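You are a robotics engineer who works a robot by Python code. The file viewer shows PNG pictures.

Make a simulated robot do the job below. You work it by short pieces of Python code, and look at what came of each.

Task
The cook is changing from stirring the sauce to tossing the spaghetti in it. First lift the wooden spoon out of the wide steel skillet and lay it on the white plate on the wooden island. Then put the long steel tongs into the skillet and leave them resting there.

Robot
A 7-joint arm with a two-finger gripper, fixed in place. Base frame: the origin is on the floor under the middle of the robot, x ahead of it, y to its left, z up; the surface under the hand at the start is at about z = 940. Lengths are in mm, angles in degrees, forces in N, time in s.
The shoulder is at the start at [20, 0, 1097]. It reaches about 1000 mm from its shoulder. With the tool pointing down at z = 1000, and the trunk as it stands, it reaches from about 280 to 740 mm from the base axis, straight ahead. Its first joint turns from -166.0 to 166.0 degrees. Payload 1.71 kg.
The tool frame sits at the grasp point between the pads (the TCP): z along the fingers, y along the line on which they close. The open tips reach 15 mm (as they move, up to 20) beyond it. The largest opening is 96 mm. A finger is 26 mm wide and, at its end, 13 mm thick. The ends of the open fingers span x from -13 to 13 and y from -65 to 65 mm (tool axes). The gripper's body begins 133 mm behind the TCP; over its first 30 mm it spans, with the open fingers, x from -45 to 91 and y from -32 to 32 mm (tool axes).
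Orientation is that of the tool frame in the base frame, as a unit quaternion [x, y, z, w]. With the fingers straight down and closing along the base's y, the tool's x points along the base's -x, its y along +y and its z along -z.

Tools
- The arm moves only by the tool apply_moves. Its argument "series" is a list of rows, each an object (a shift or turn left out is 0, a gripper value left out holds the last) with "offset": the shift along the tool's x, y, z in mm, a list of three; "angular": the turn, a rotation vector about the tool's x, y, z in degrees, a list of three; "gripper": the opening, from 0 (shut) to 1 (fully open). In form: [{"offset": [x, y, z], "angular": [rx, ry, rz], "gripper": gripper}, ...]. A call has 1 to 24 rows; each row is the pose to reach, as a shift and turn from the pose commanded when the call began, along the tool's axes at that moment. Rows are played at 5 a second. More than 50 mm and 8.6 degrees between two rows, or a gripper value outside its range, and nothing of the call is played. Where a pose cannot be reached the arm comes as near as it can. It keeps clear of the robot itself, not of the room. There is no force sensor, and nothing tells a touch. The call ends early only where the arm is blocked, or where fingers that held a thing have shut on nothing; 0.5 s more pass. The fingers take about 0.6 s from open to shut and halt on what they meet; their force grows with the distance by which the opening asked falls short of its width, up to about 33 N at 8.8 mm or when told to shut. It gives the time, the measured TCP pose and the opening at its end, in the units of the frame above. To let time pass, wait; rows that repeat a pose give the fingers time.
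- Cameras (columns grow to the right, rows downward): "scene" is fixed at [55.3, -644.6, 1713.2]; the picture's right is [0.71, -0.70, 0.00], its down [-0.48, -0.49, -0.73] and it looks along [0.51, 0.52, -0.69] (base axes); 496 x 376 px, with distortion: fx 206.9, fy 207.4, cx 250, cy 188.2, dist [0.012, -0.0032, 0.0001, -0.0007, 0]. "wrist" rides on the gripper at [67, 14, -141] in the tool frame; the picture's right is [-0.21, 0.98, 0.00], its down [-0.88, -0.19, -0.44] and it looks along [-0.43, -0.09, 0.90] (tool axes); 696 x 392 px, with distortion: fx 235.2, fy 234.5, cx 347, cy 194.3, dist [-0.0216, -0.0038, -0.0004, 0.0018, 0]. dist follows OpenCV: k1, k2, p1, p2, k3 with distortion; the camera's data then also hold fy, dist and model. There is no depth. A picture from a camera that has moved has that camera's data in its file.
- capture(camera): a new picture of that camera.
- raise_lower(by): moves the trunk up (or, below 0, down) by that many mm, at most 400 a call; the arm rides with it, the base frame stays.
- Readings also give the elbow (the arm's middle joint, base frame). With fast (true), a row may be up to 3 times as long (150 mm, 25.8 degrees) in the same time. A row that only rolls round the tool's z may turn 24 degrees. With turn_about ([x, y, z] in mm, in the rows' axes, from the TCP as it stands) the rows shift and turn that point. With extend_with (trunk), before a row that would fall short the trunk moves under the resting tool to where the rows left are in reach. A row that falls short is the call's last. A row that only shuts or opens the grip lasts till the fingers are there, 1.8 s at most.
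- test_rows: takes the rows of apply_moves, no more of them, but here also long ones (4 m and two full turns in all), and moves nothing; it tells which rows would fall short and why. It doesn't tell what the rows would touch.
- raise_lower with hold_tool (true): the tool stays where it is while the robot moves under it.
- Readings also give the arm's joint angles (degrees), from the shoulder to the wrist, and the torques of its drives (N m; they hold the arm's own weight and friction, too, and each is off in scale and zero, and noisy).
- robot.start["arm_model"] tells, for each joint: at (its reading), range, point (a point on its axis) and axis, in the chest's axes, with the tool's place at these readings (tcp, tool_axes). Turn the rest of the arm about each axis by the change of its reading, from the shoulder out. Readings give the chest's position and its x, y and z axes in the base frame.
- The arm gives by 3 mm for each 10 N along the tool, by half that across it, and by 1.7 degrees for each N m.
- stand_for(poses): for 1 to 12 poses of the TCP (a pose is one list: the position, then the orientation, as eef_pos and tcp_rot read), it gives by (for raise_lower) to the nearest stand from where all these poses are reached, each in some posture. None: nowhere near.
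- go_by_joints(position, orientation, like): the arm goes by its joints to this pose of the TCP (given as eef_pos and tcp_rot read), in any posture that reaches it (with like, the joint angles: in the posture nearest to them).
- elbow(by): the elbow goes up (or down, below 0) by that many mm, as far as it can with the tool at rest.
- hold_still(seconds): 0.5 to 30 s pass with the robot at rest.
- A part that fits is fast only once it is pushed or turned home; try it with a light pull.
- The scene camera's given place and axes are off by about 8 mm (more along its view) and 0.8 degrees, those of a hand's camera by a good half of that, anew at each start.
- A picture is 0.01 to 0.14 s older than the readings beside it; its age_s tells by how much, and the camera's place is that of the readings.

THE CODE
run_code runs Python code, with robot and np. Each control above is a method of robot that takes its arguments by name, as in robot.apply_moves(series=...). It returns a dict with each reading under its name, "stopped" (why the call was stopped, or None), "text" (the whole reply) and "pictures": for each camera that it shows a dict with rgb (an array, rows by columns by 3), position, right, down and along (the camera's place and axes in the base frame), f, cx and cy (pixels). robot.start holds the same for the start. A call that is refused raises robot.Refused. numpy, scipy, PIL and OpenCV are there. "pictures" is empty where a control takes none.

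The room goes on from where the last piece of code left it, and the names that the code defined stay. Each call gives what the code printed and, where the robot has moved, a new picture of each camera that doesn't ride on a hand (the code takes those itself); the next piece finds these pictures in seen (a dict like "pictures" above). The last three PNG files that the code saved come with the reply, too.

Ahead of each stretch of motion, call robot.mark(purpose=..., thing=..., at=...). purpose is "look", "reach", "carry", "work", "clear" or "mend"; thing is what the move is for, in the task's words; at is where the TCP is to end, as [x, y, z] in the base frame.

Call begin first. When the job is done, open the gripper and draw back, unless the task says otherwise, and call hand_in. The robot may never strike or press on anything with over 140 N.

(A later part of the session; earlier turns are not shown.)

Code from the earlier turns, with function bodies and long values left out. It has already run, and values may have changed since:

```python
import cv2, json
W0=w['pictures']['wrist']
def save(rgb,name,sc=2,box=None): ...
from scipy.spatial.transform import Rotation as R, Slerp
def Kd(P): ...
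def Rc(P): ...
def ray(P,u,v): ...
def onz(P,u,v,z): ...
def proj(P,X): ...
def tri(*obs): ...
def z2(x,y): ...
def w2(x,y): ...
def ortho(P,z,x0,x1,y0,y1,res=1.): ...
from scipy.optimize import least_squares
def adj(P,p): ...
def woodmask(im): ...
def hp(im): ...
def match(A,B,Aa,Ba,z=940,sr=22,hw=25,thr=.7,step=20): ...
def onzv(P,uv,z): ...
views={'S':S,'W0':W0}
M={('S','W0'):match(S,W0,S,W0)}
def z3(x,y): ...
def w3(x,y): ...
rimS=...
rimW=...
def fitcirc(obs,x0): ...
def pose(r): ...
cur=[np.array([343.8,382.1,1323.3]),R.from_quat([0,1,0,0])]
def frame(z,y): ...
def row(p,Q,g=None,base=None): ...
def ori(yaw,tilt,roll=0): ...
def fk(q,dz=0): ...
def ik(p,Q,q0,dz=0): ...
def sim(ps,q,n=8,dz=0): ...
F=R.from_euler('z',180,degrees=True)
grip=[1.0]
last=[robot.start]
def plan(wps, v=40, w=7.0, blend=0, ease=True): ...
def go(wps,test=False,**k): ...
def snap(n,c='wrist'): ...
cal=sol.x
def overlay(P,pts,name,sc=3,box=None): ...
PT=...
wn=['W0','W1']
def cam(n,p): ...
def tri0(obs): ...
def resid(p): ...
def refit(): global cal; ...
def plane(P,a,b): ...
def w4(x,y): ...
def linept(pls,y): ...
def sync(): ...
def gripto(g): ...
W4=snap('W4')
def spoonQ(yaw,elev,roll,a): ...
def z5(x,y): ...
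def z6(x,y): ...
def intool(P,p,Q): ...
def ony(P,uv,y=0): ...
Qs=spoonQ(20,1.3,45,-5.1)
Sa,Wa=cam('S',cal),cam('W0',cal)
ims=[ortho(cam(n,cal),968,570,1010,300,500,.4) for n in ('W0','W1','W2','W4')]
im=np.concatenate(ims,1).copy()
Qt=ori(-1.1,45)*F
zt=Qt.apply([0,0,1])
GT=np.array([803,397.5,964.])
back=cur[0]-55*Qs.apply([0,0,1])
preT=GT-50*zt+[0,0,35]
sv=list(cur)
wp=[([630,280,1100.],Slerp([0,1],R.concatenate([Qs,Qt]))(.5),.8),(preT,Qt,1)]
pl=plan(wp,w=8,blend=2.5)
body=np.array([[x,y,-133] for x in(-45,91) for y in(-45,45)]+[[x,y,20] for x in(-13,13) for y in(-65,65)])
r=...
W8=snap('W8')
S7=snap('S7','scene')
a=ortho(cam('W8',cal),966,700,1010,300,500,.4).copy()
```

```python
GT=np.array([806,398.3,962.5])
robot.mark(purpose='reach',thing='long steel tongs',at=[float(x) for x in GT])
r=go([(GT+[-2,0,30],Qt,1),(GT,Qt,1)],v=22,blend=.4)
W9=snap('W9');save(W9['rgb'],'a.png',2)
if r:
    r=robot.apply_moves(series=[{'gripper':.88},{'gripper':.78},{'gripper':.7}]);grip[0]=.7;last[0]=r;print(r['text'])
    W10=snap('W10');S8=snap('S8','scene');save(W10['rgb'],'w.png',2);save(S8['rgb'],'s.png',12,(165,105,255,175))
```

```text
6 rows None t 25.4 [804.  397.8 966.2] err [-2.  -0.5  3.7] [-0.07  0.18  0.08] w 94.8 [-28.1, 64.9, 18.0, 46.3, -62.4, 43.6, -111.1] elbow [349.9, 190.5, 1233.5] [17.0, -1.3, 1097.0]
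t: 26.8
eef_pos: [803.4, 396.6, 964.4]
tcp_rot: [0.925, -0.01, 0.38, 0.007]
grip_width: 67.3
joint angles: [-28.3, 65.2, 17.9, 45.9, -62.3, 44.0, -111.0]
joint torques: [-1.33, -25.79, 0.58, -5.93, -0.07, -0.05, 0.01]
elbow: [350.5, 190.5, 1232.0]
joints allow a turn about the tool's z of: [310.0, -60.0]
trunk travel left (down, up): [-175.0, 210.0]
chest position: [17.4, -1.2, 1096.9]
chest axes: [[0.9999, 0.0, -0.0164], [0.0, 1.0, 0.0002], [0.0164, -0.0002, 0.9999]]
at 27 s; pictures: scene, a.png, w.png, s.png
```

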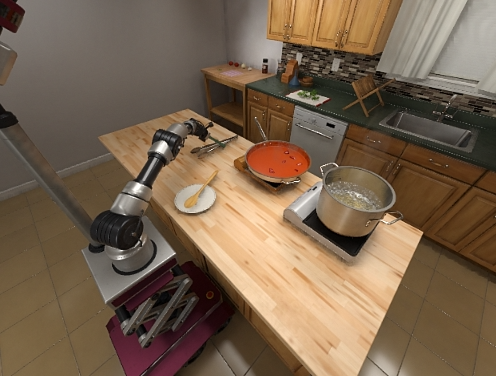

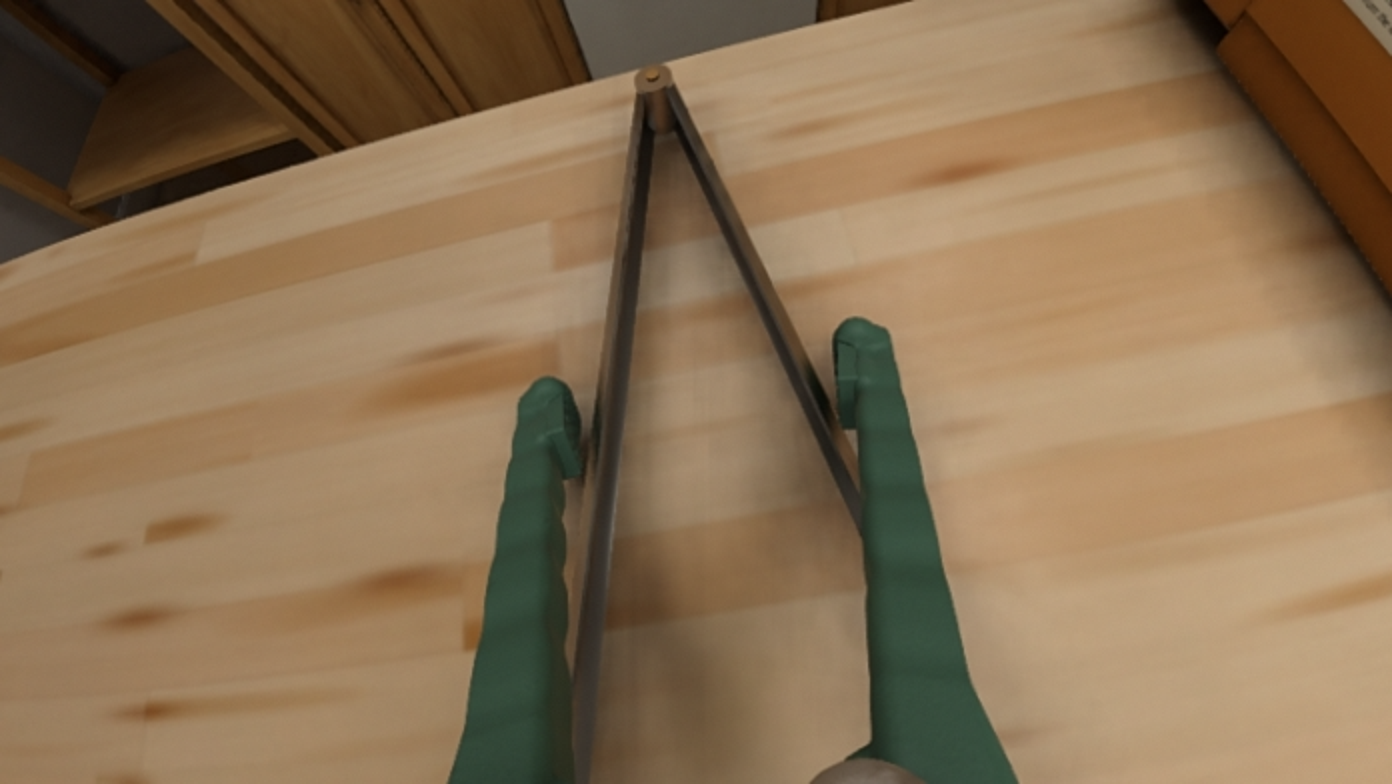

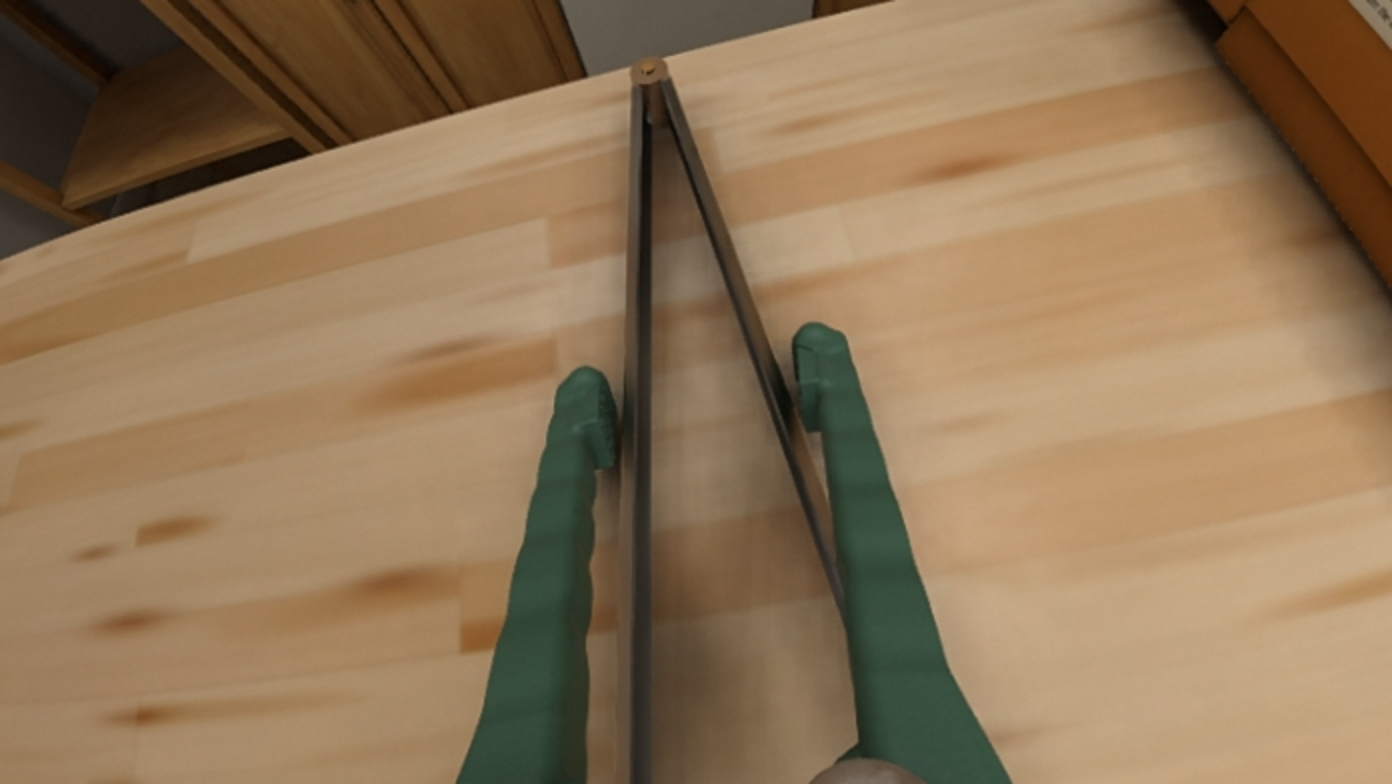

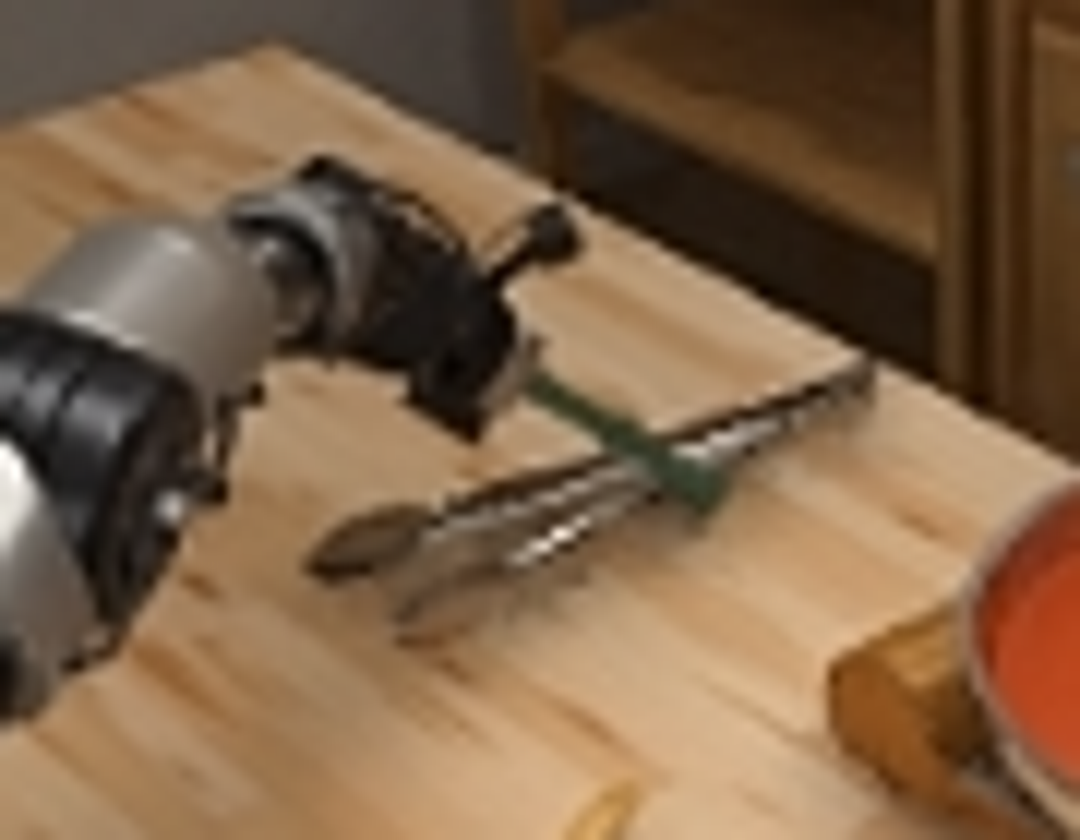

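```python
r=robot.apply_moves(series=[{'gripper':.5},{'gripper':.3},{'gripper':0}]);grip[0]=0;last[0]=r;print(r['text'])
W11=snap('W11');S9=snap('S9','scene');save(W11['rgb'],'w.png',2);save(S9['rgb'],'s.png',12,(165,105,255,175))
print(fitcirc([(Sa,rimS),(Wa,rimW)],[800,0,1060,170]))
for a,b in [((497,788),(338,348)),((795,785),(280,478)),((830,708),(355,525)),((650,678),(436,475))]:
    print('bit',tri((Sa,*z3(*a)),(Wa,*w3(*b))))
th=np.radians(np.arange(0,360,4))
def circ(z,rad,c=(845,-73)): return np.c_[c[0]+rad*np.cos(th),c[1]+rad*np.sin(th),np.full(len(th),z)]
overlay(cam('W7',cal),np.r_[circ(1058,180),circ(1000,135)],'a.png',6,(150,160,400,392))
```

```text
t: 29.1
eef_pos: [803.9, 397.8, 962.0]
tcp_rot: [0.925, -0.01, 0.38, 0.004]
grip_width: 18.9
joint angles: [-28.2, 65.1, 17.8, 46.3, -62.3, 43.4, -110.7]
joint torques: [-1.02, -29.13, 0.69, -6.49, -0.48, -0.49, -0.1]
elbow: [348.9, 192.2, 1230.7]
joints allow a turn about the tool's z of: [310.0, -60.0]
trunk travel left (down, up): [-175.0, 210.0]
chest position: [17.6, -1.1, 1096.9]
chest axes: [[0.9999, 0.0, -0.0166], [0.0, 1.0, 0.0001], [0.0166, -0.0001, 0.9999]]
(array([ 845.44,  -72.98, 1058.05,  179.24]), np.float64(1.6723123040771701))
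bit (array([ 759.1, -103. , 1028.1]), [1.0, 1.0])
bit (array([ 859.2, -193.5, 1028.4]), [0.9, 0.9])
bit (array([ 915. , -171.6, 1028.4]), [1.4, 1.4])
bit (array([ 875.4,  -97.7, 1027.9]), [0.6, 0.6])
at 29 s; pictures: scene, w.png, s.png, a.png
```

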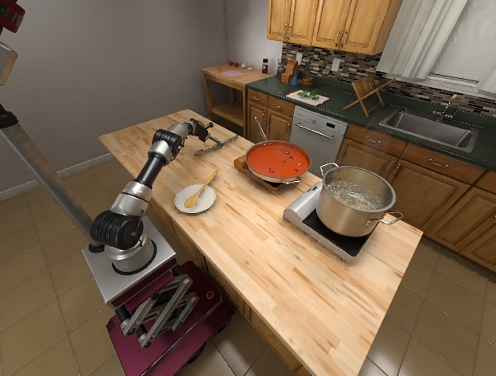

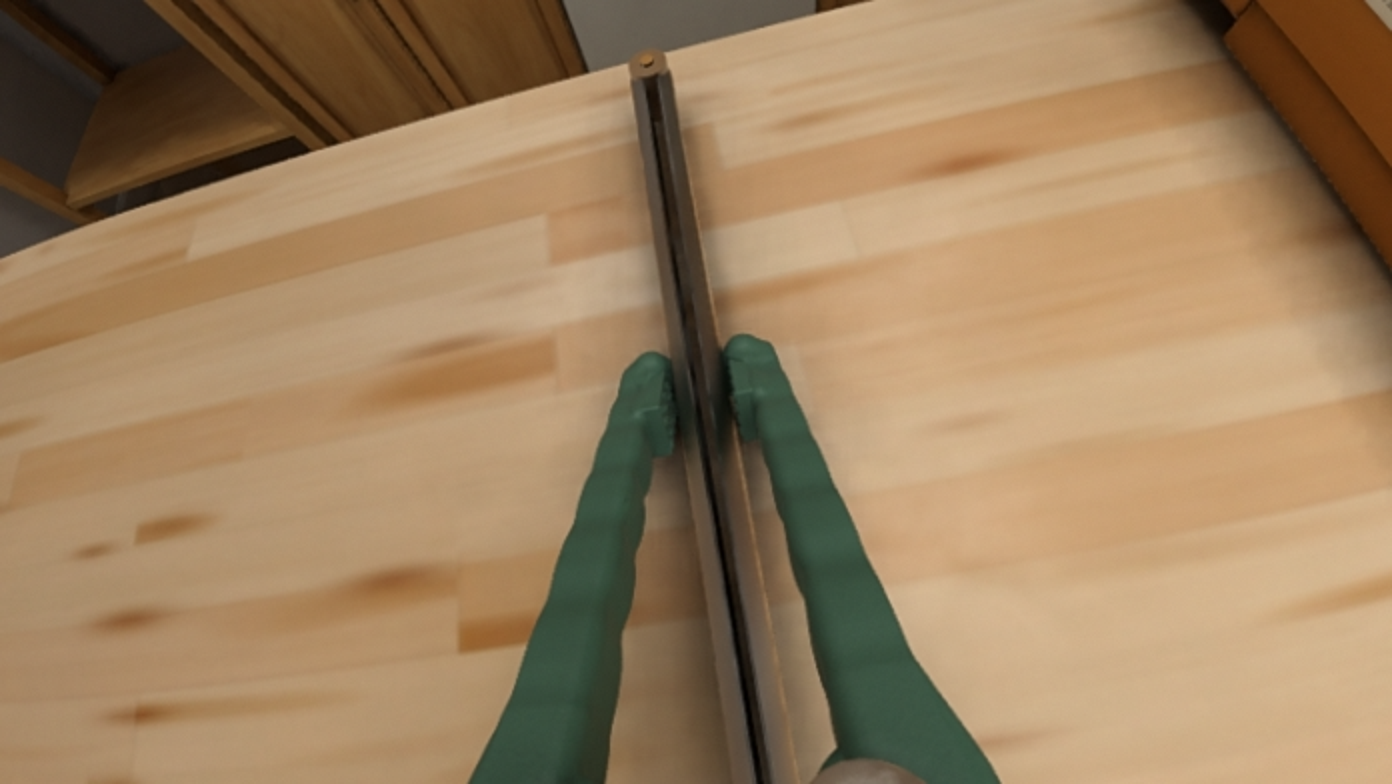

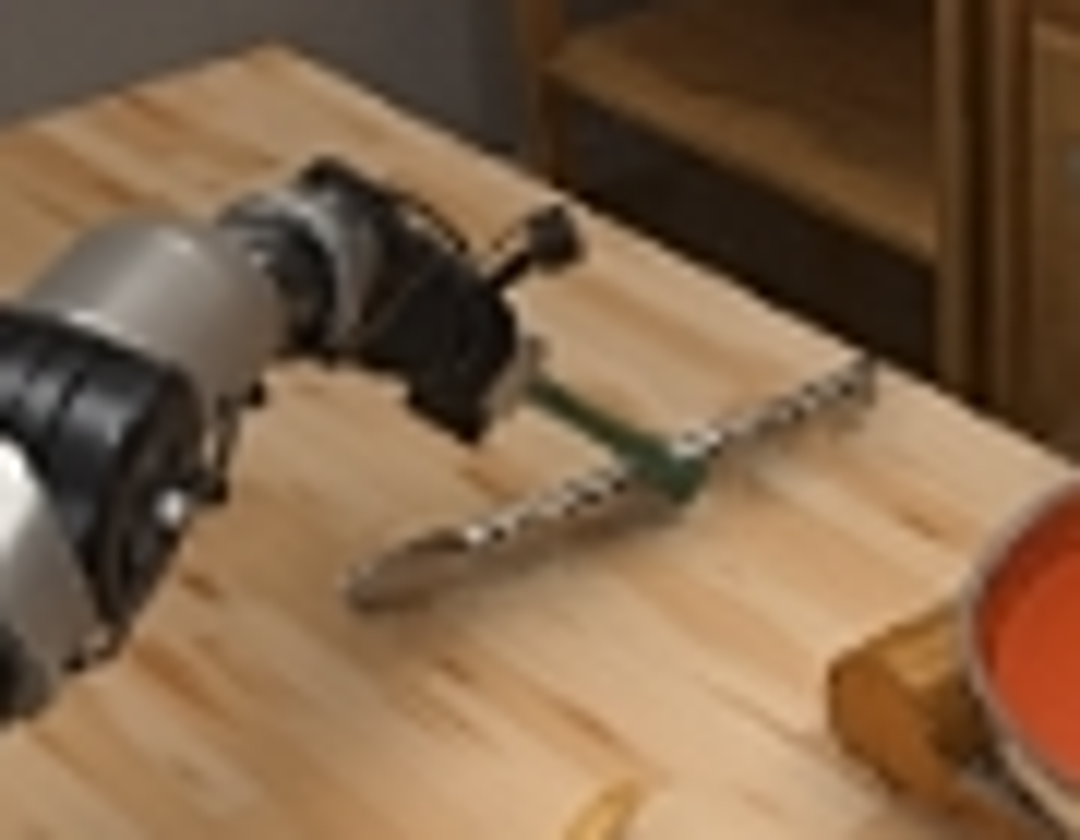

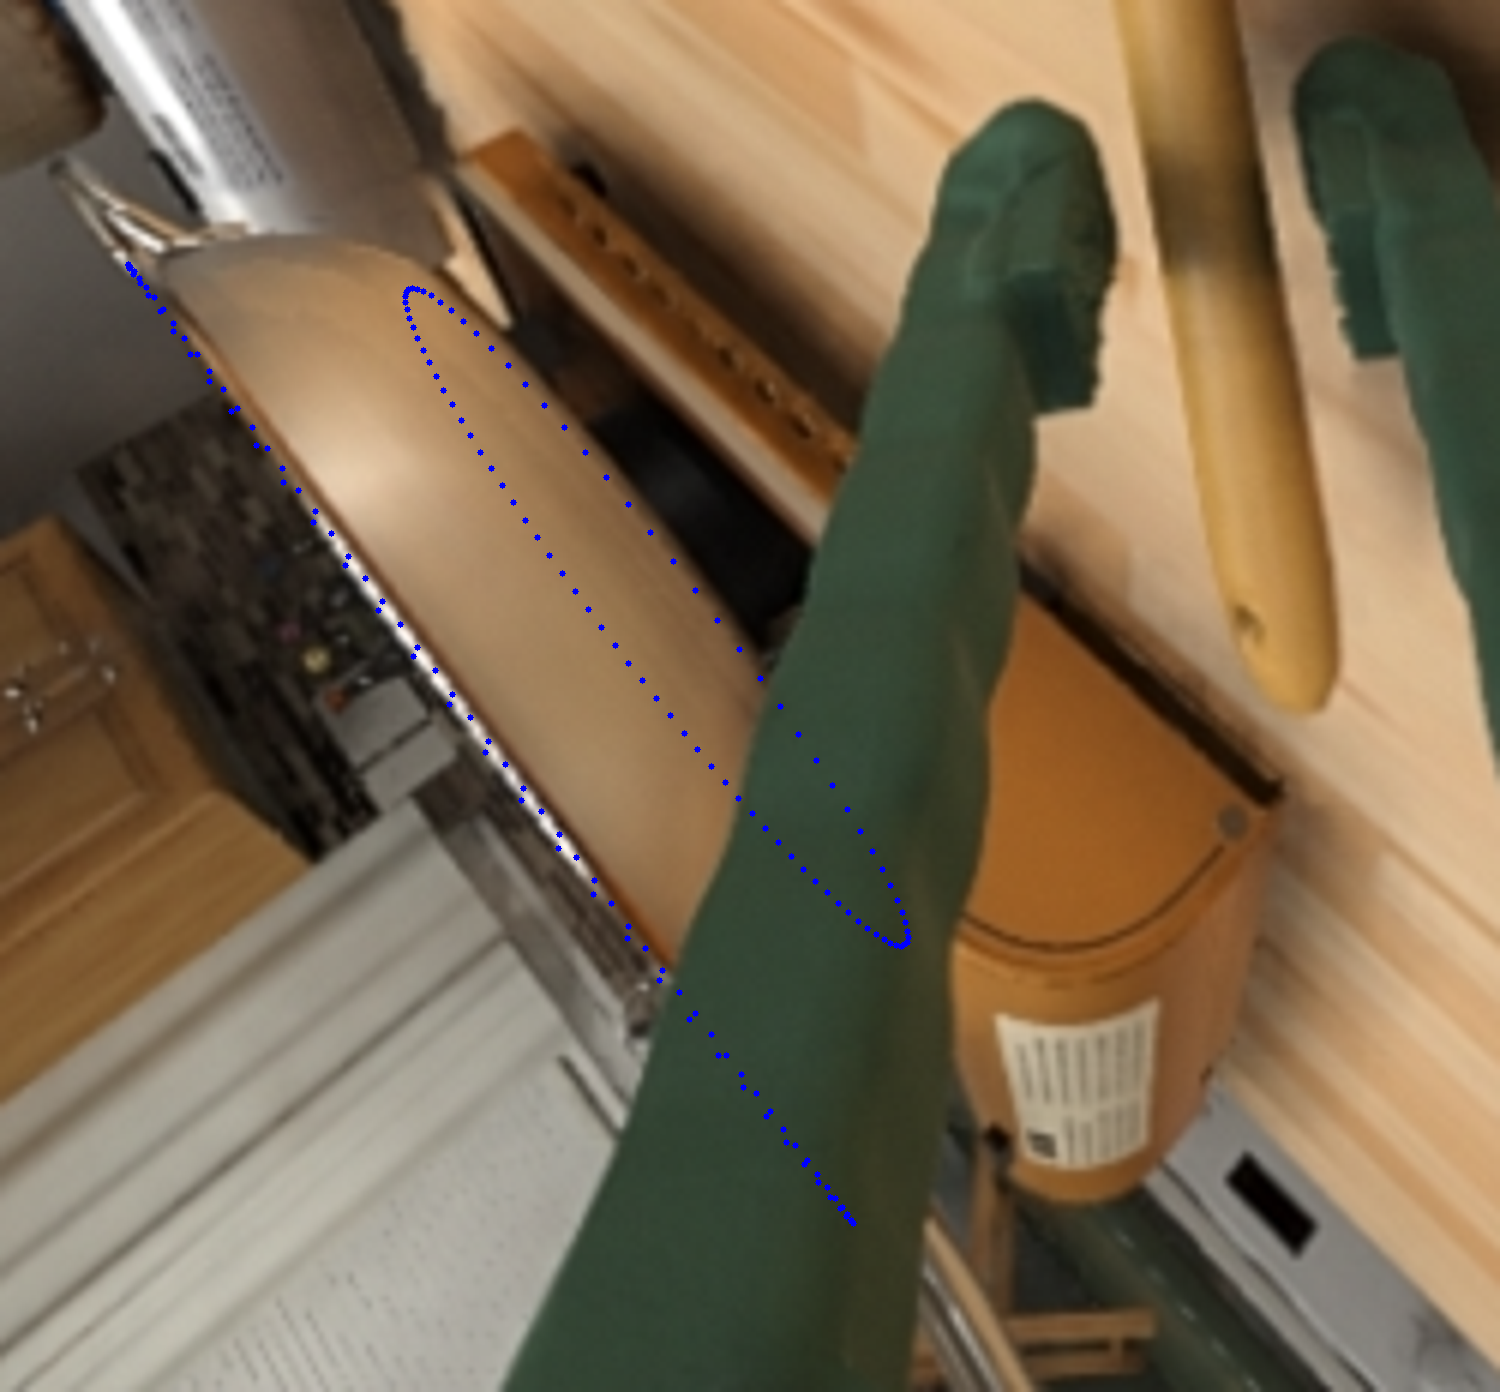

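```python
pG,QG=pose(last[0])
dT=np.array([np.cos(np.radians(-1.1)),np.sin(np.radians(-1.1)),0])
tg={k:QG.inv().apply(dT*s+[0,0,h]) for k,(s,h) in {'tip':(-209,-1),'headlow':(-174,-22),'headtop':(-174,20),'barlow':(72,-18),'hingelow':(153,-22),'hingetop':(153,4)}.items()}
C=np.array([845.4,-73,1058]);yw=-15;dP=np.array([np.cos(np.radians(yw)),np.sin(np.radians(yw)),0])
Qp=ori(yw,56.5)*F;PP=np.r_[C[:2],1061.5]+dP*100
for k,v in tg.items(): x=PP+Qp.apply(v);print(k,x,np.linalg.norm((x-C)[:2]).round())
sl=Slerp([0,1],R.concatenate([Qt,Qp]))
wp=[(GT+[-8,-3,70],Qt),([785,335,1150],sl(.25)),([890,20,1175],sl(.85)),(PP+[-8,0,68],Qp)]
q=sim([tuple(cur)]+[(np.array(a,float),b) for a,b in wp]+[(PP,Qp)],np.array(last[0]['joint angles']))
for p,Q,g in plan(wp,v=38,blend=1.):print(p.round(),(p+Q.apply(tg['headlow'])).round(),(p+Q.apply(tg['hingelow'])).round())
robot.mark(purpose='carry',thing='long steel tongs',at=[float(x) for x in PP])
r=go(wp,v=38,blend=1.)
W12=snap('W12');S10=snap('S10','scene');p,Q=pose(last[0]);pts=[p+Q.apply(v) for v in tg.values()]
overlay(cam('W12',cal),np.r_[pts[3:],circ(1058,179)[np.r_[0:15,65:90]]],'w.png',2);overlay(Sa,pts,'s.png',10,(220,95,330,195))
```

```text
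tip [ 744.48  -46.46 1017.66] 104.0
headlow [ 781.74  -56.37 1004.29] 66.0
headtop [ 773.43  -54.13 1045.39] 74.0
barlow [1013.67 -117.92 1058.65] 174.0
hingelow [1091.09 -138.47 1071.34] 254.0
hingetop [1085.94 -137.08 1096.79] 249.0
[ 798.  395. 1032.] [ -28.   65.   22.   36.  -58.   51. -122.] 0.0 0.0 elbow [ 350.  188. 1232.]
[ 785.  335. 1150.] [ -23.   52.   22.   46.  -57.   53. -121.] 0.0 0.0 elbow [ 325.  146. 1318.]
[ 890.   20. 1175.] [   3.   51.   23.   48.  -55.   38. -133.] 0.0 0.0 elbow [ 353.   -4. 1325.]
[ 934.  -99. 1130.] [  11.   62.   27.   34.  -52.   35. -145.] 0.0 0.0 elbow [ 388.  -53. 1255.]
[ 942.  -99. 1062.] [  10.   65.   23.   38.  -55.   28. -138.] 0.0 0.0 elbow [ 397.  -53. 1232.]
[804. 397. 977.] [631. 400. 954.] [957. 395. 956.]
[ 801.  394. 1006.] [627. 398. 982.] [954. 391. 985.]
[ 797.  386. 1041.] [ 624.  391. 1016.] [ 950.  382. 1021.]
[ 793.  373. 1074.] [ 620.  380. 1048.] [ 947.  367. 1056.]
[ 791.  356. 1106.] [ 618.  365. 1077.] [ 944.  347. 1089.]
[ 790.  335. 1132.] [ 618.  348. 1101.] [ 944.  324. 1117.]
[ 795.  308. 1147.] [ 624.  323. 1114.] [ 949.  295. 1135.]
[ 805.  276. 1154.] [ 634.  294. 1118.] [ 958.  260. 1144.]
[ 816.  241. 1157.] [ 646.  262. 1120.] [ 969.  223. 1150.]
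[ 828.  206. 1160.] [ 659.  229. 1120.] [ 981.  185. 1154.]
[ 839.  172. 1163.] [ 671.  197. 1121.] [ 992.  148. 1159.]
[ 851.  137. 1166.] [ 684.  165. 1121.] [1003.  111. 1164.]
[ 863.  102. 1168.] [ 697.  133. 1122.] [1015.   73. 1169.]
[ 874.   67. 1171.] [ 709.  100. 1121.] [1026.   36. 1173.]
[ 886.   33. 1170.] [ 722.   68. 1119.] [1037.   -0. 1174.]
[ 898.   -1. 1164.] [ 735.   37. 1111.] [1048.  -36. 1170.]
[ 910.  -34. 1154.] [ 748.    6. 1100.] [1060.  -70. 1161.]
[ 922.  -66. 1142.] [ 761.  -25. 1086.] [1072. -104. 1151.]
[ 930.  -88. 1134.] [ 769.  -46. 1077.] [1079. -127. 1143.]
[ 934.  -99. 1130.] [ 774.  -56. 1072.] [1083. -138. 1139.]
20 rows None t 33.7 [ 932.5 -100.3 1127.8] err [-1.49 -1.42 -1.7 ] [0.22 0.29 0.1 ] w 18.9 [12.5, 55.3, 24.0, 46.2, -53.3, 30.3, -138.9] elbow [365.4, -60.2, 1294.4] [17.9, -1.0, 1096.5]
at 34 s; pictures: scene, w.png, s.png
```

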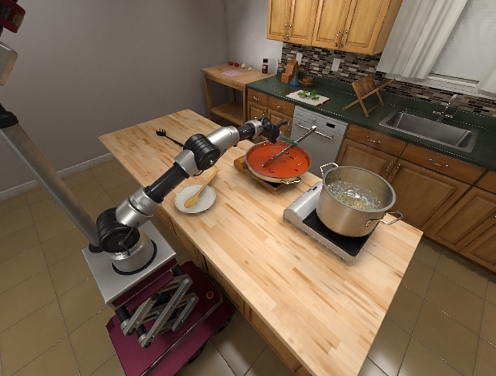

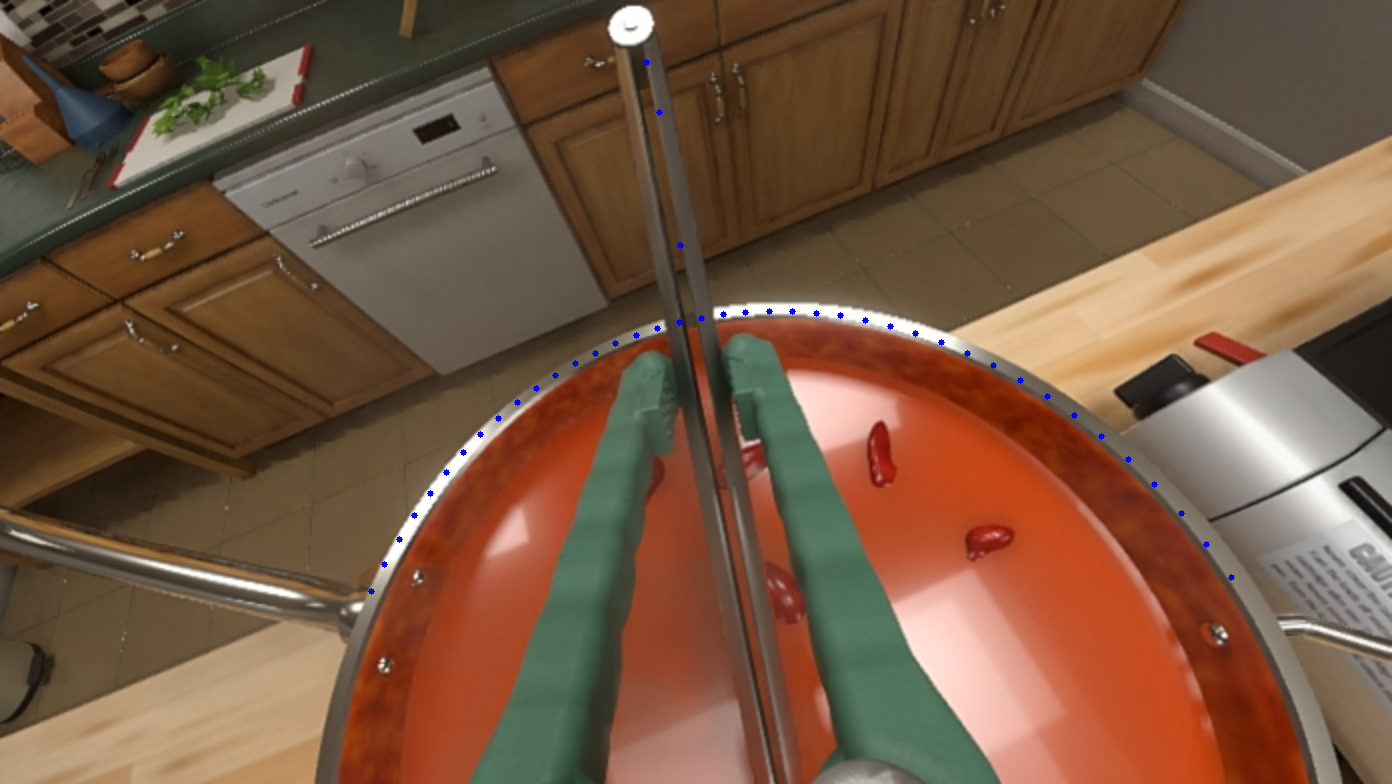

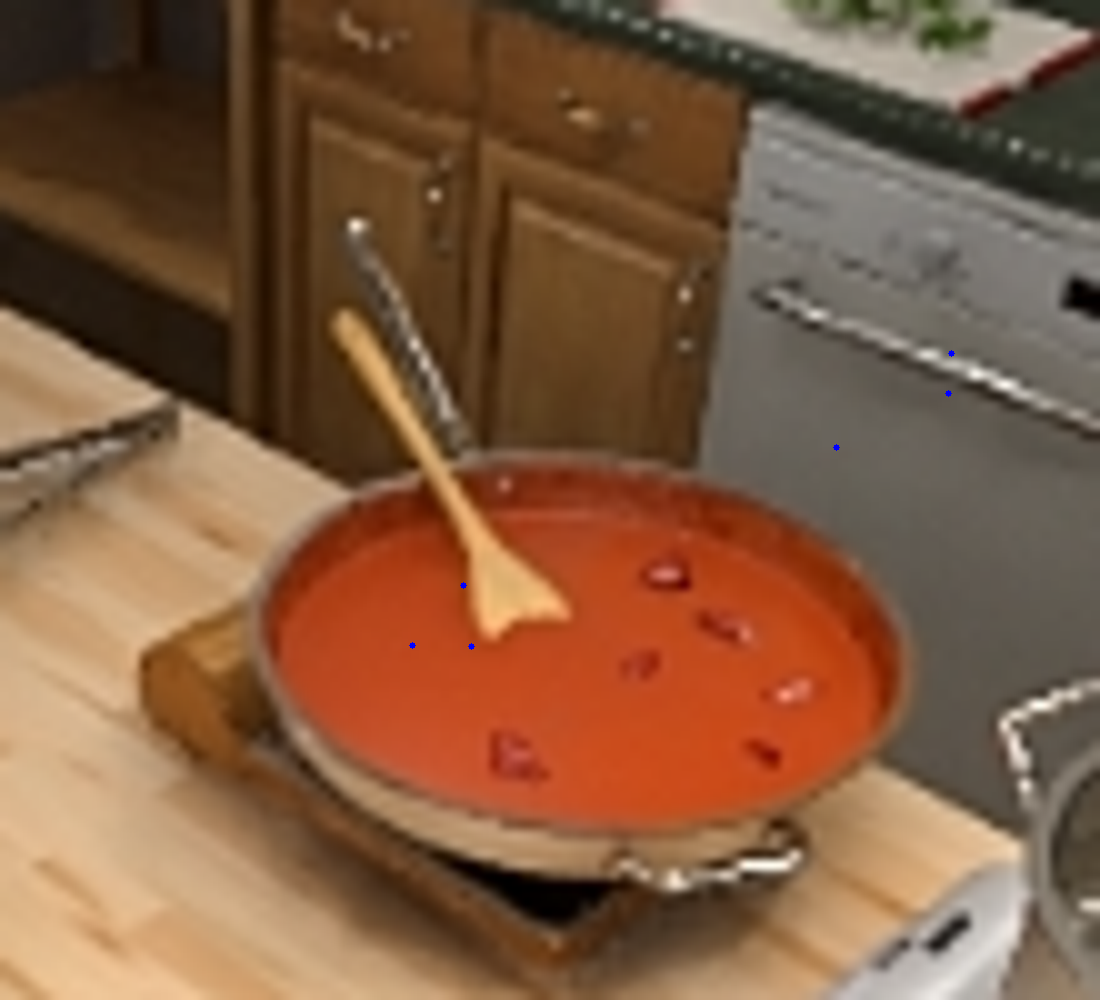

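```python
Wt=intool(cam('W12',cal),p,Q);St=intool(cam('S10',cal),p,Q)
piv=QG.inv().apply([0,0,-5.])
def rot_t(v,a): return piv+R.from_euler('y',a,degrees=True).apply(v-piv)
for a in (0,4,5,6,7,8): print(a,(proj(Wt,rot_t(tg['hingetop'],a))[0]+.5)*2-.5)
a=least_squares(lambda a:proj(Wt,rot_t(tg['hingetop'],a[0]))[0]-w2(631,25),[3.]).x[0];print(a)
tg2={k:rot_t(v,a) for k,v in tg.items()}
for k,v in tg2.items():print(k,p+Q.apply(v))
overlay(cam('S10',cal),[p+Q.apply(v) for v in tg2.values()],'s.png',10,(220,95,330,195))
# inner rim edge and sauce edge
inW12=[w2(*x) for x in [(340,770),(352,680),(385,590),(440,500),(520,410),(600,358),(780,319),(860,325),(950,358),(1060,428),(1170,530),(1260,650),(1305,770)]]
inW2=[w2(*x) for x in [(372,5),(420,62),(500,130),(580,180),(660,212),(780,240),(900,250),(1050,238),(1200,208),(1380,161)]]
inW1=[w2(*x) for x in [(449,5),(490,68),(560,135),(640,185),(780,220),(860,211),(960,173),(1060,115),(1190,10)]]
print('inner rim',fitcirc([(cam('W12',cal),inW12),(cam('W2',cal),inW2),(cam('W1',cal),inW1)],[845,-73,1058,175]))
sW12=[w2(*x) for x in [(402,770),(410,680),(440,590),(500,490),(800,368),(880,378),(960,412),(1060,490),(1140,590),(1200,720)]]
sW3=[w2(*x) for x in [(490,5),(540,55),(600,95),(680,135),(760,157),(860,164),(1000,148),(1150,110)]]
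sW0=[w3(*x) for x in [(162,380),(190,450),(260,525),(350,575),(450,598)]]
print('sauce',fitcirc([(cam('W12',cal),sW12),(cam('W3',cal),sW3),(Wa,sW0)],[845,-73,1025,160]))
```

```text
0 [646.49  62.1 ]
4 [640.8   39.66]
5 [639.32  33.91]
6 [637.82  28.11]
7 [636.3   22.24]
8 [634.75  16.32]
6.780749677658972
tip [ 740.38  -49.52 1061.16]
headlow [ 778.89  -59.66 1052.19]
headtop [ 766.14  -56.36 1092.08]
barlow [1003.51 -119.04 1133.13]
hingelow [1079.09 -139.01 1154.74]
hingetop [1071.19 -136.96 1179.42]
inner rim (array([ 844.43,  -72.75, 1058.7 ,  172.82]), np.float64(1.8303547770870043))
sauce (array([ 844.76,  -72.42, 1031.6 ,  163.74]), np.float64(1.2619550475881232))
at 34 s; pictures: s.png
```

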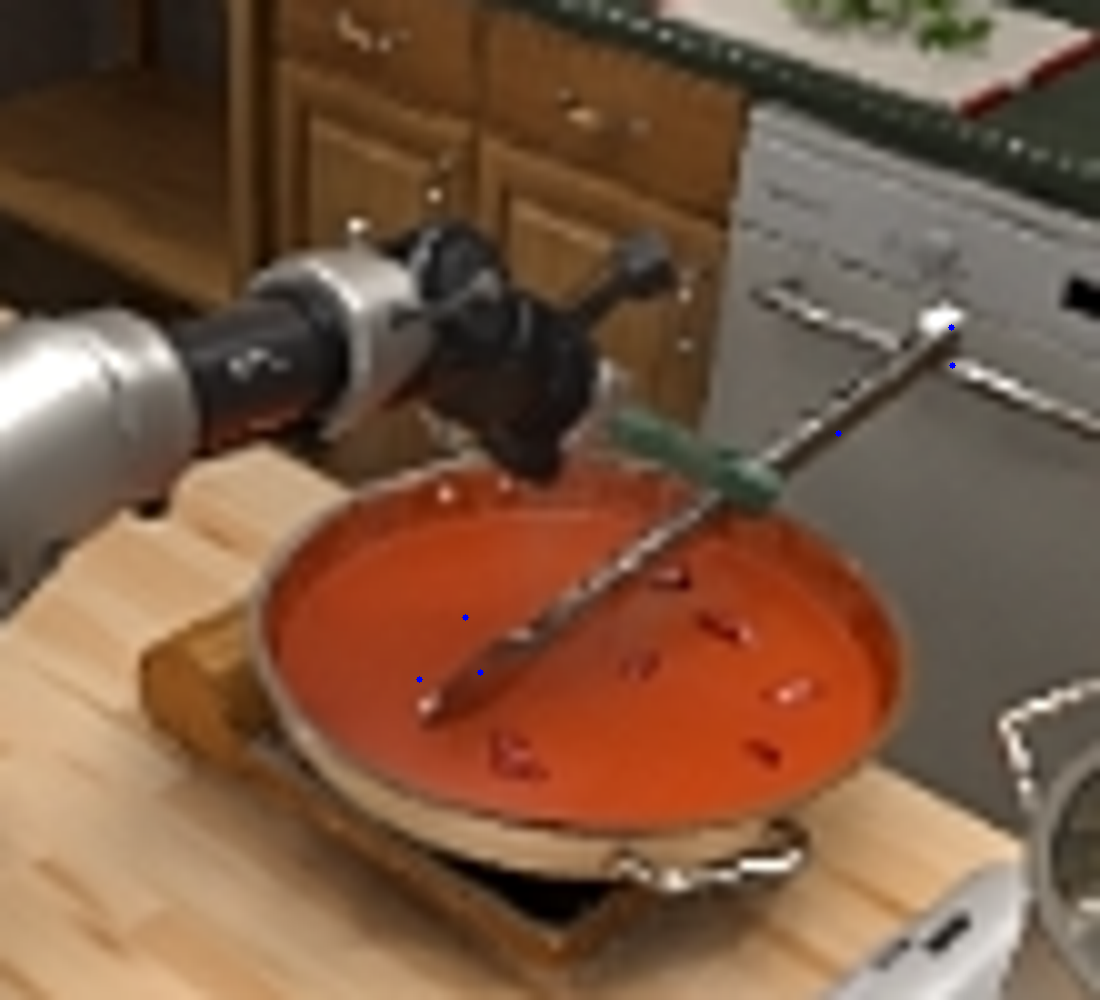

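```python
def z7(x,y): return 220+(x+.5)/10-.5,95+(y+.5)/10-.5
def z8(x,y): return 165+(x+.5)/12-.5,105+(y+.5)/12-.5
h,e=tri((St,*z7(940,320)),(Wt,*w2(631,25)));print('hinge tool',h,e,p+Q.apply(h),'was',tg['hingetop'])
for y in(-3,0,3,6):
    t=ony(St,z7(424,718),y);print('tip',t,p+Q.apply(t),np.linalg.norm(t-h))
print('was',tg['tip'],np.linalg.norm(tg['tip']-tg['hingetop']))
S9t=intool(Sa,pG,QG);W11t=intool(cam('W11',cal),pG,QG)
print('at grasp',tri((S9t,*z8(866,364)),(W11t,*w2(647,62))),ony(S9t,z8(345,592)))
print('tcp in scene',(proj(St,[[0,0,0],[0,22,20],[0,22,0]])+.5-[220,95])*10)
save(S10['rgb'],'s.png',18,(252,120,324,176))
save(np.concatenate([W11['rgb'][:,280:430],W12['rgb'][:,280:430]],1),'w.png',3.5)
```

```text
hinge tool [121.7  -2.4  82. ] [0.9, 0.9] [1064.39 -133.05 1183.23] was [111.63  -0.36 104.71]
tip [-187.25   -3.   -104.96] [ 748.31  -47.94 1030.72] 361.11788930707735
tip [-186.14    0.   -108.2 ] [ 745.54  -50.32 1033.44] 361.867179684419
tip [-185.04    3.   -111.43] [ 742.77  -52.69 1036.15] 362.6719624994081
tip [-183.93    6.   -114.66] [ 740.    -55.06 1038.87] 363.53186920660494
was [-149.35    0.49 -146.21] 362.0345287400084
at grasp (array([114.1,  -0.3, 107.9]), [1.0, 1.0]) [-145.22    0.   -149.9 ]
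tcp in scene [[733.02 475.07]
 [779.31 503.89]
 [758.72 493.63]]
at 34 s; pictures: s.png, w.png
```

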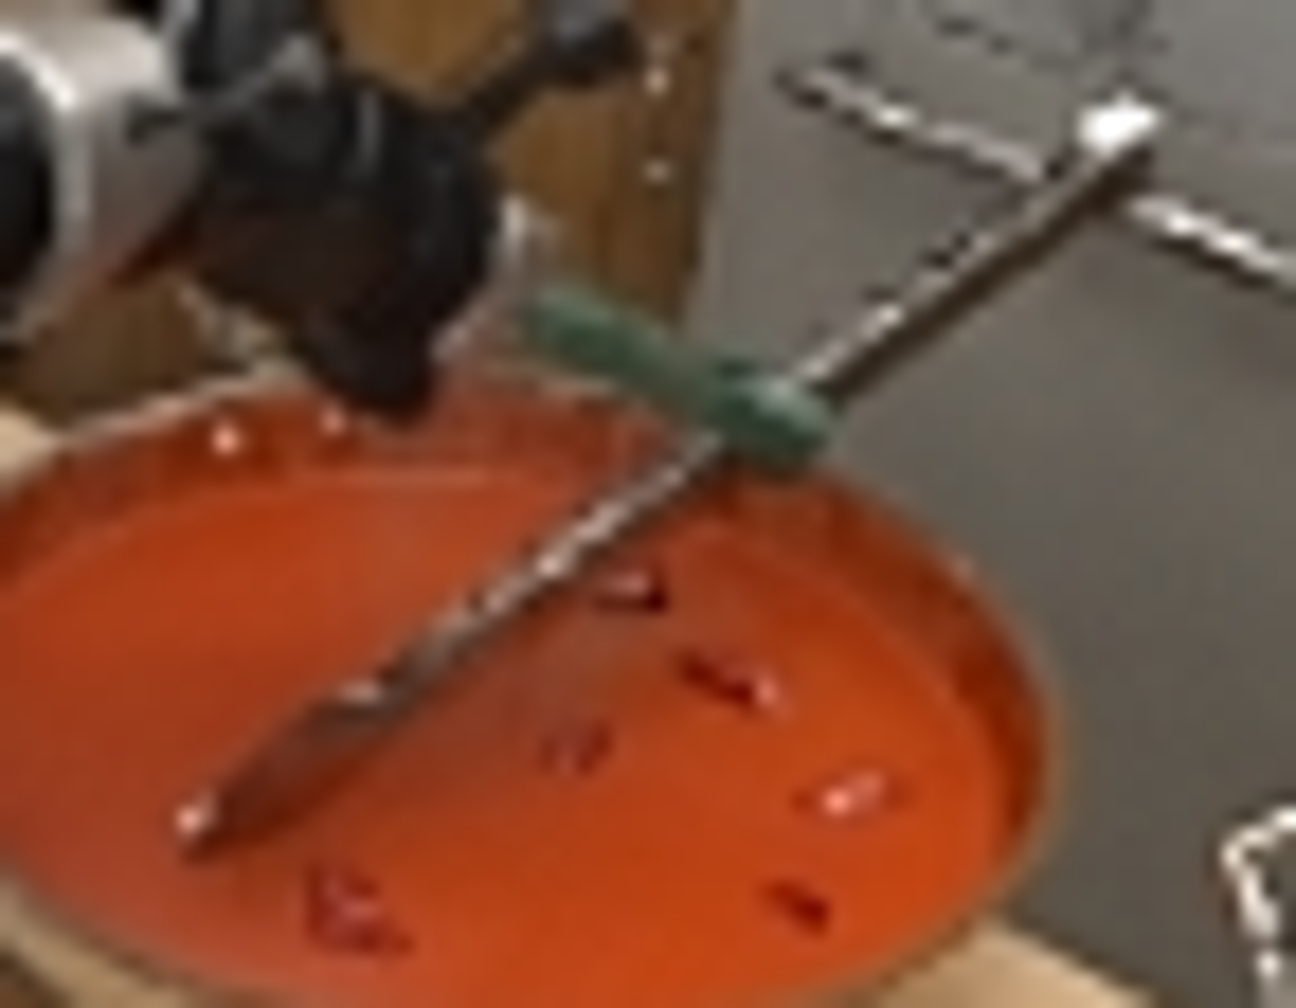

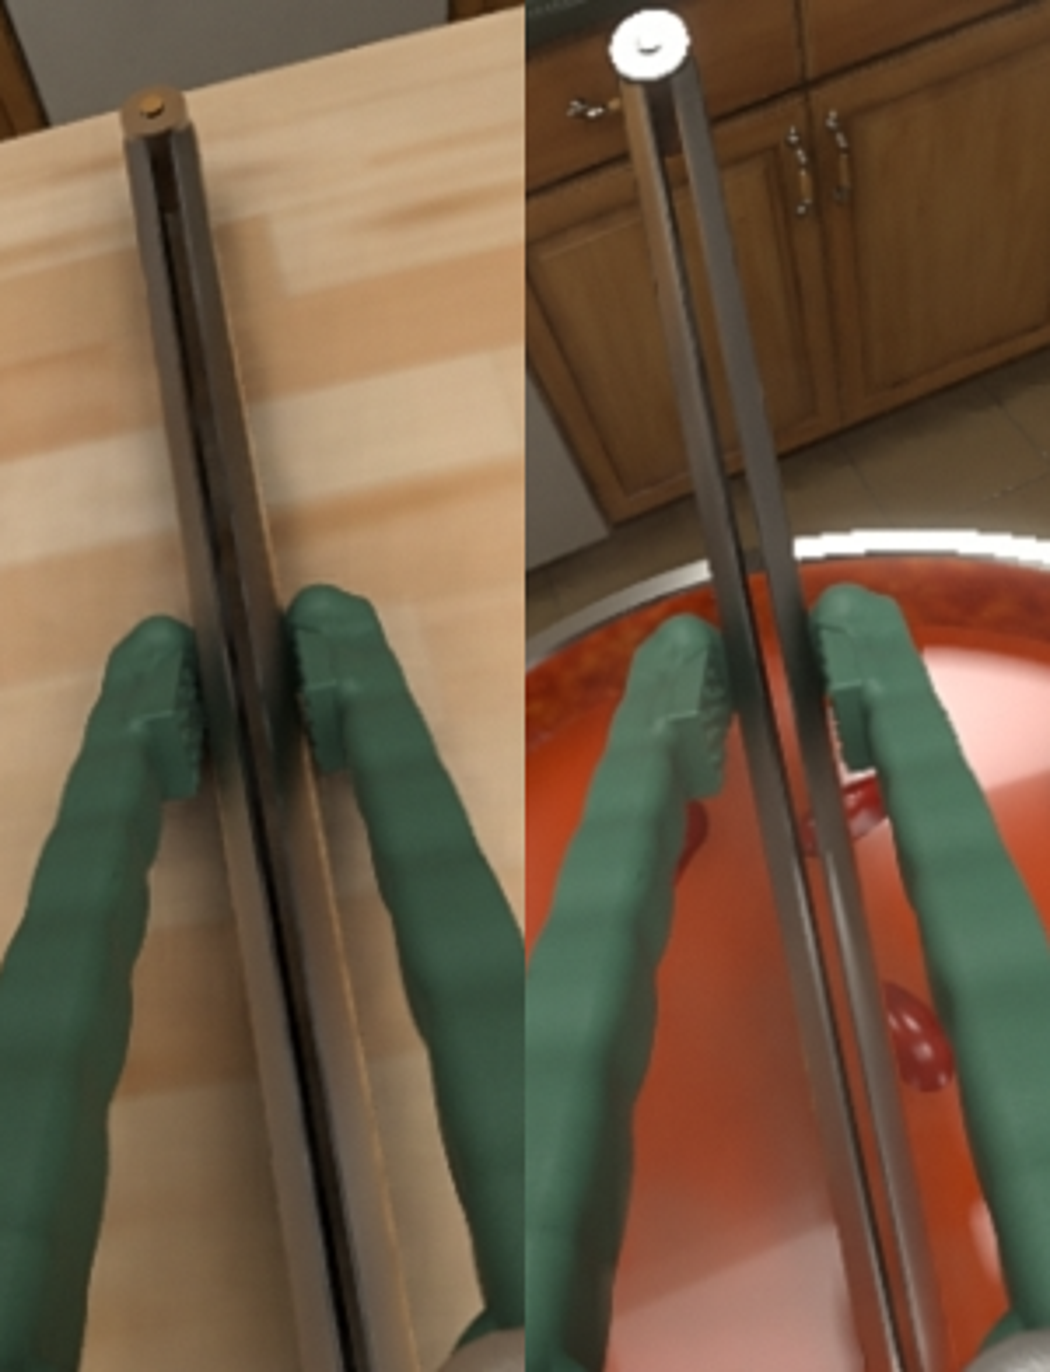

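```python
PP=np.r_[C[:2],1072.]+dP*104
robot.mark(purpose='carry',thing='long steel tongs',at=[float(x) for x in PP])
r=go([(PP+[-11,0,35],Qp),(PP,Qp)],v=11,blend=.5)
W13=snap('W13');S11=snap('S11','scene');p,Q=pose(last[0])
overlay(cam('W13',cal),circ(1058.7,173,(844.4,-72.7))[np.r_[0:15,65:90]],'w.png',2);save(S11['rgb'],'s.png',10,(220,95,330,195))
```

```text
8 rows None t 35.8 [ 943.2 -101.8 1072.1] err [-2.66 -1.88  0.1 ] [ 0.21  0.55 -0.06] w 18.9 [11.0, 59.4, 20.3, 46.3, -55.3, 26.0, -134.6] elbow [384.6, -57.6, 1270.1] [17.8, -1.0, 1096.5]
at 36 s; pictures: scene, w.png, s.png
```

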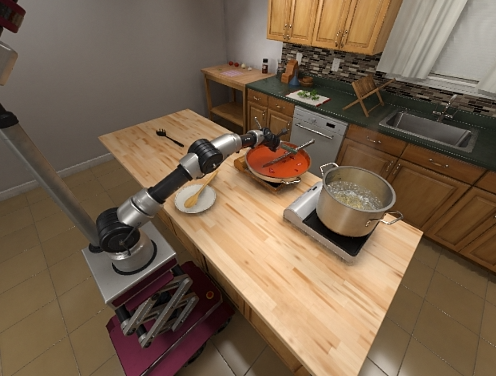

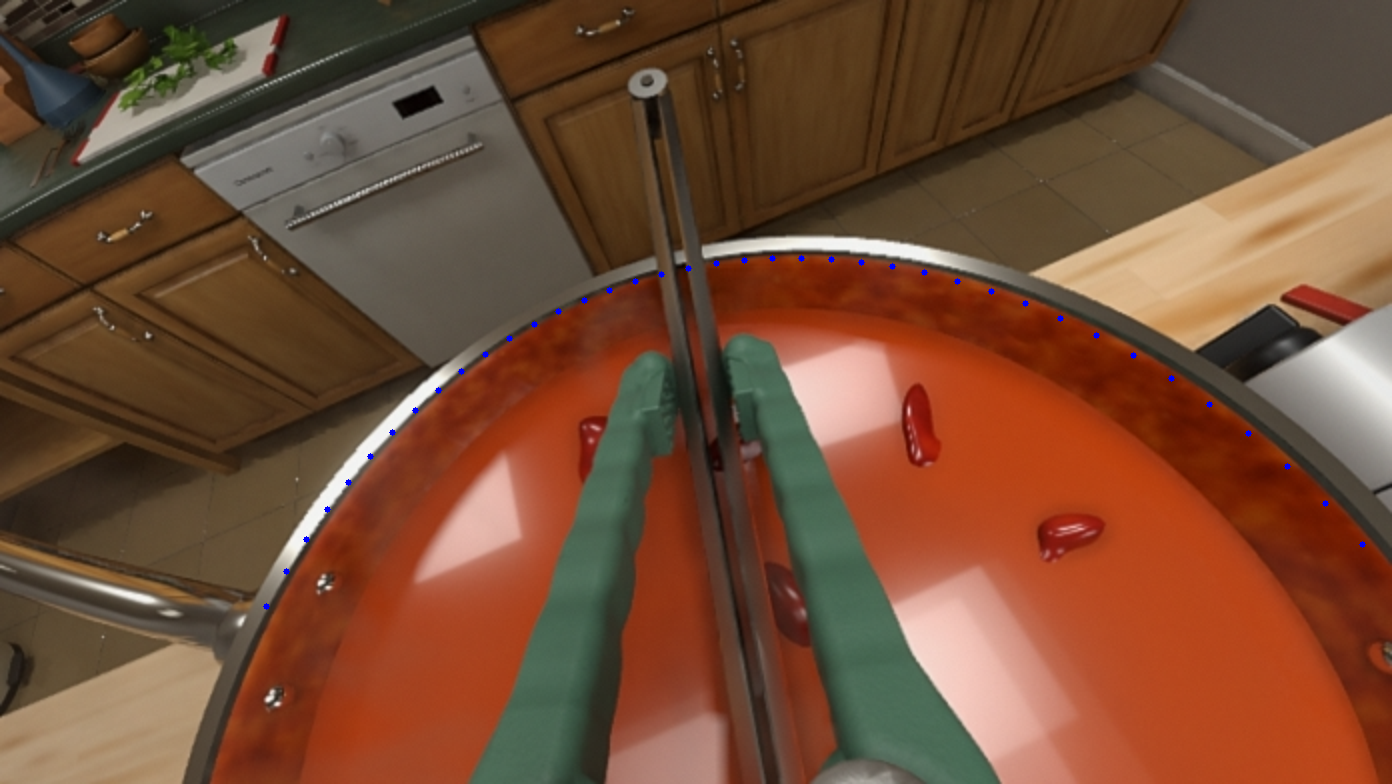

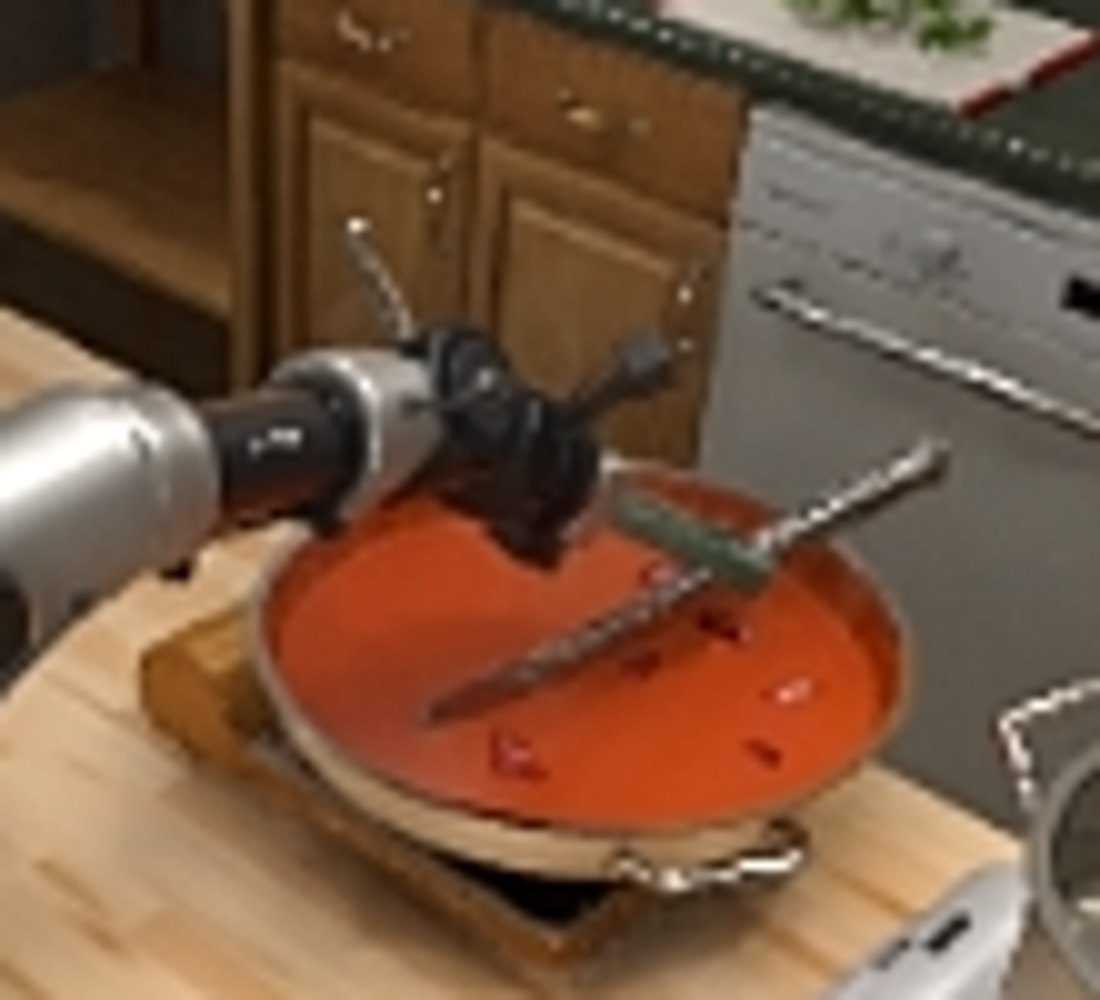

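```python
h,e=tri((cam('S11',cal),*z7(932,450)),(cam('W13',cal),*w2(648,82)));print(h,e,np.linalg.norm((h-C)[:2]))
al=(h-C)@dP
for fl in (1002,1008,1014):
    pit=np.arcsin((h[2]-12.5-(fl+21))/327);print(fl,np.degrees(pit),'bar lower edge at rim',h[2]-(al-176)*np.tan(pit)-23.5/np.cos(pit))
print(onz(Sa,*z7(425,718),1029),last[0]['joint torques'])
```

```text
[1083.9 -137.4 1099.3] [0.9, 0.9] 247.04171712486144
1002 11.250976265763157 bar lower edge at rim 1061.2072837687504
1008 10.18100295835924 bar lower edge at rim 1062.6660319126568
1014 9.1146065534132 bar lower edge at rim 1064.1019399451072
[ 750.47  -46.81 1029.  ] [-1.25, -30.7, 0.44, -8.63, -0.52, -1.09, 0.09]
at 36 s; pictures: none, as the robot has not moved
```

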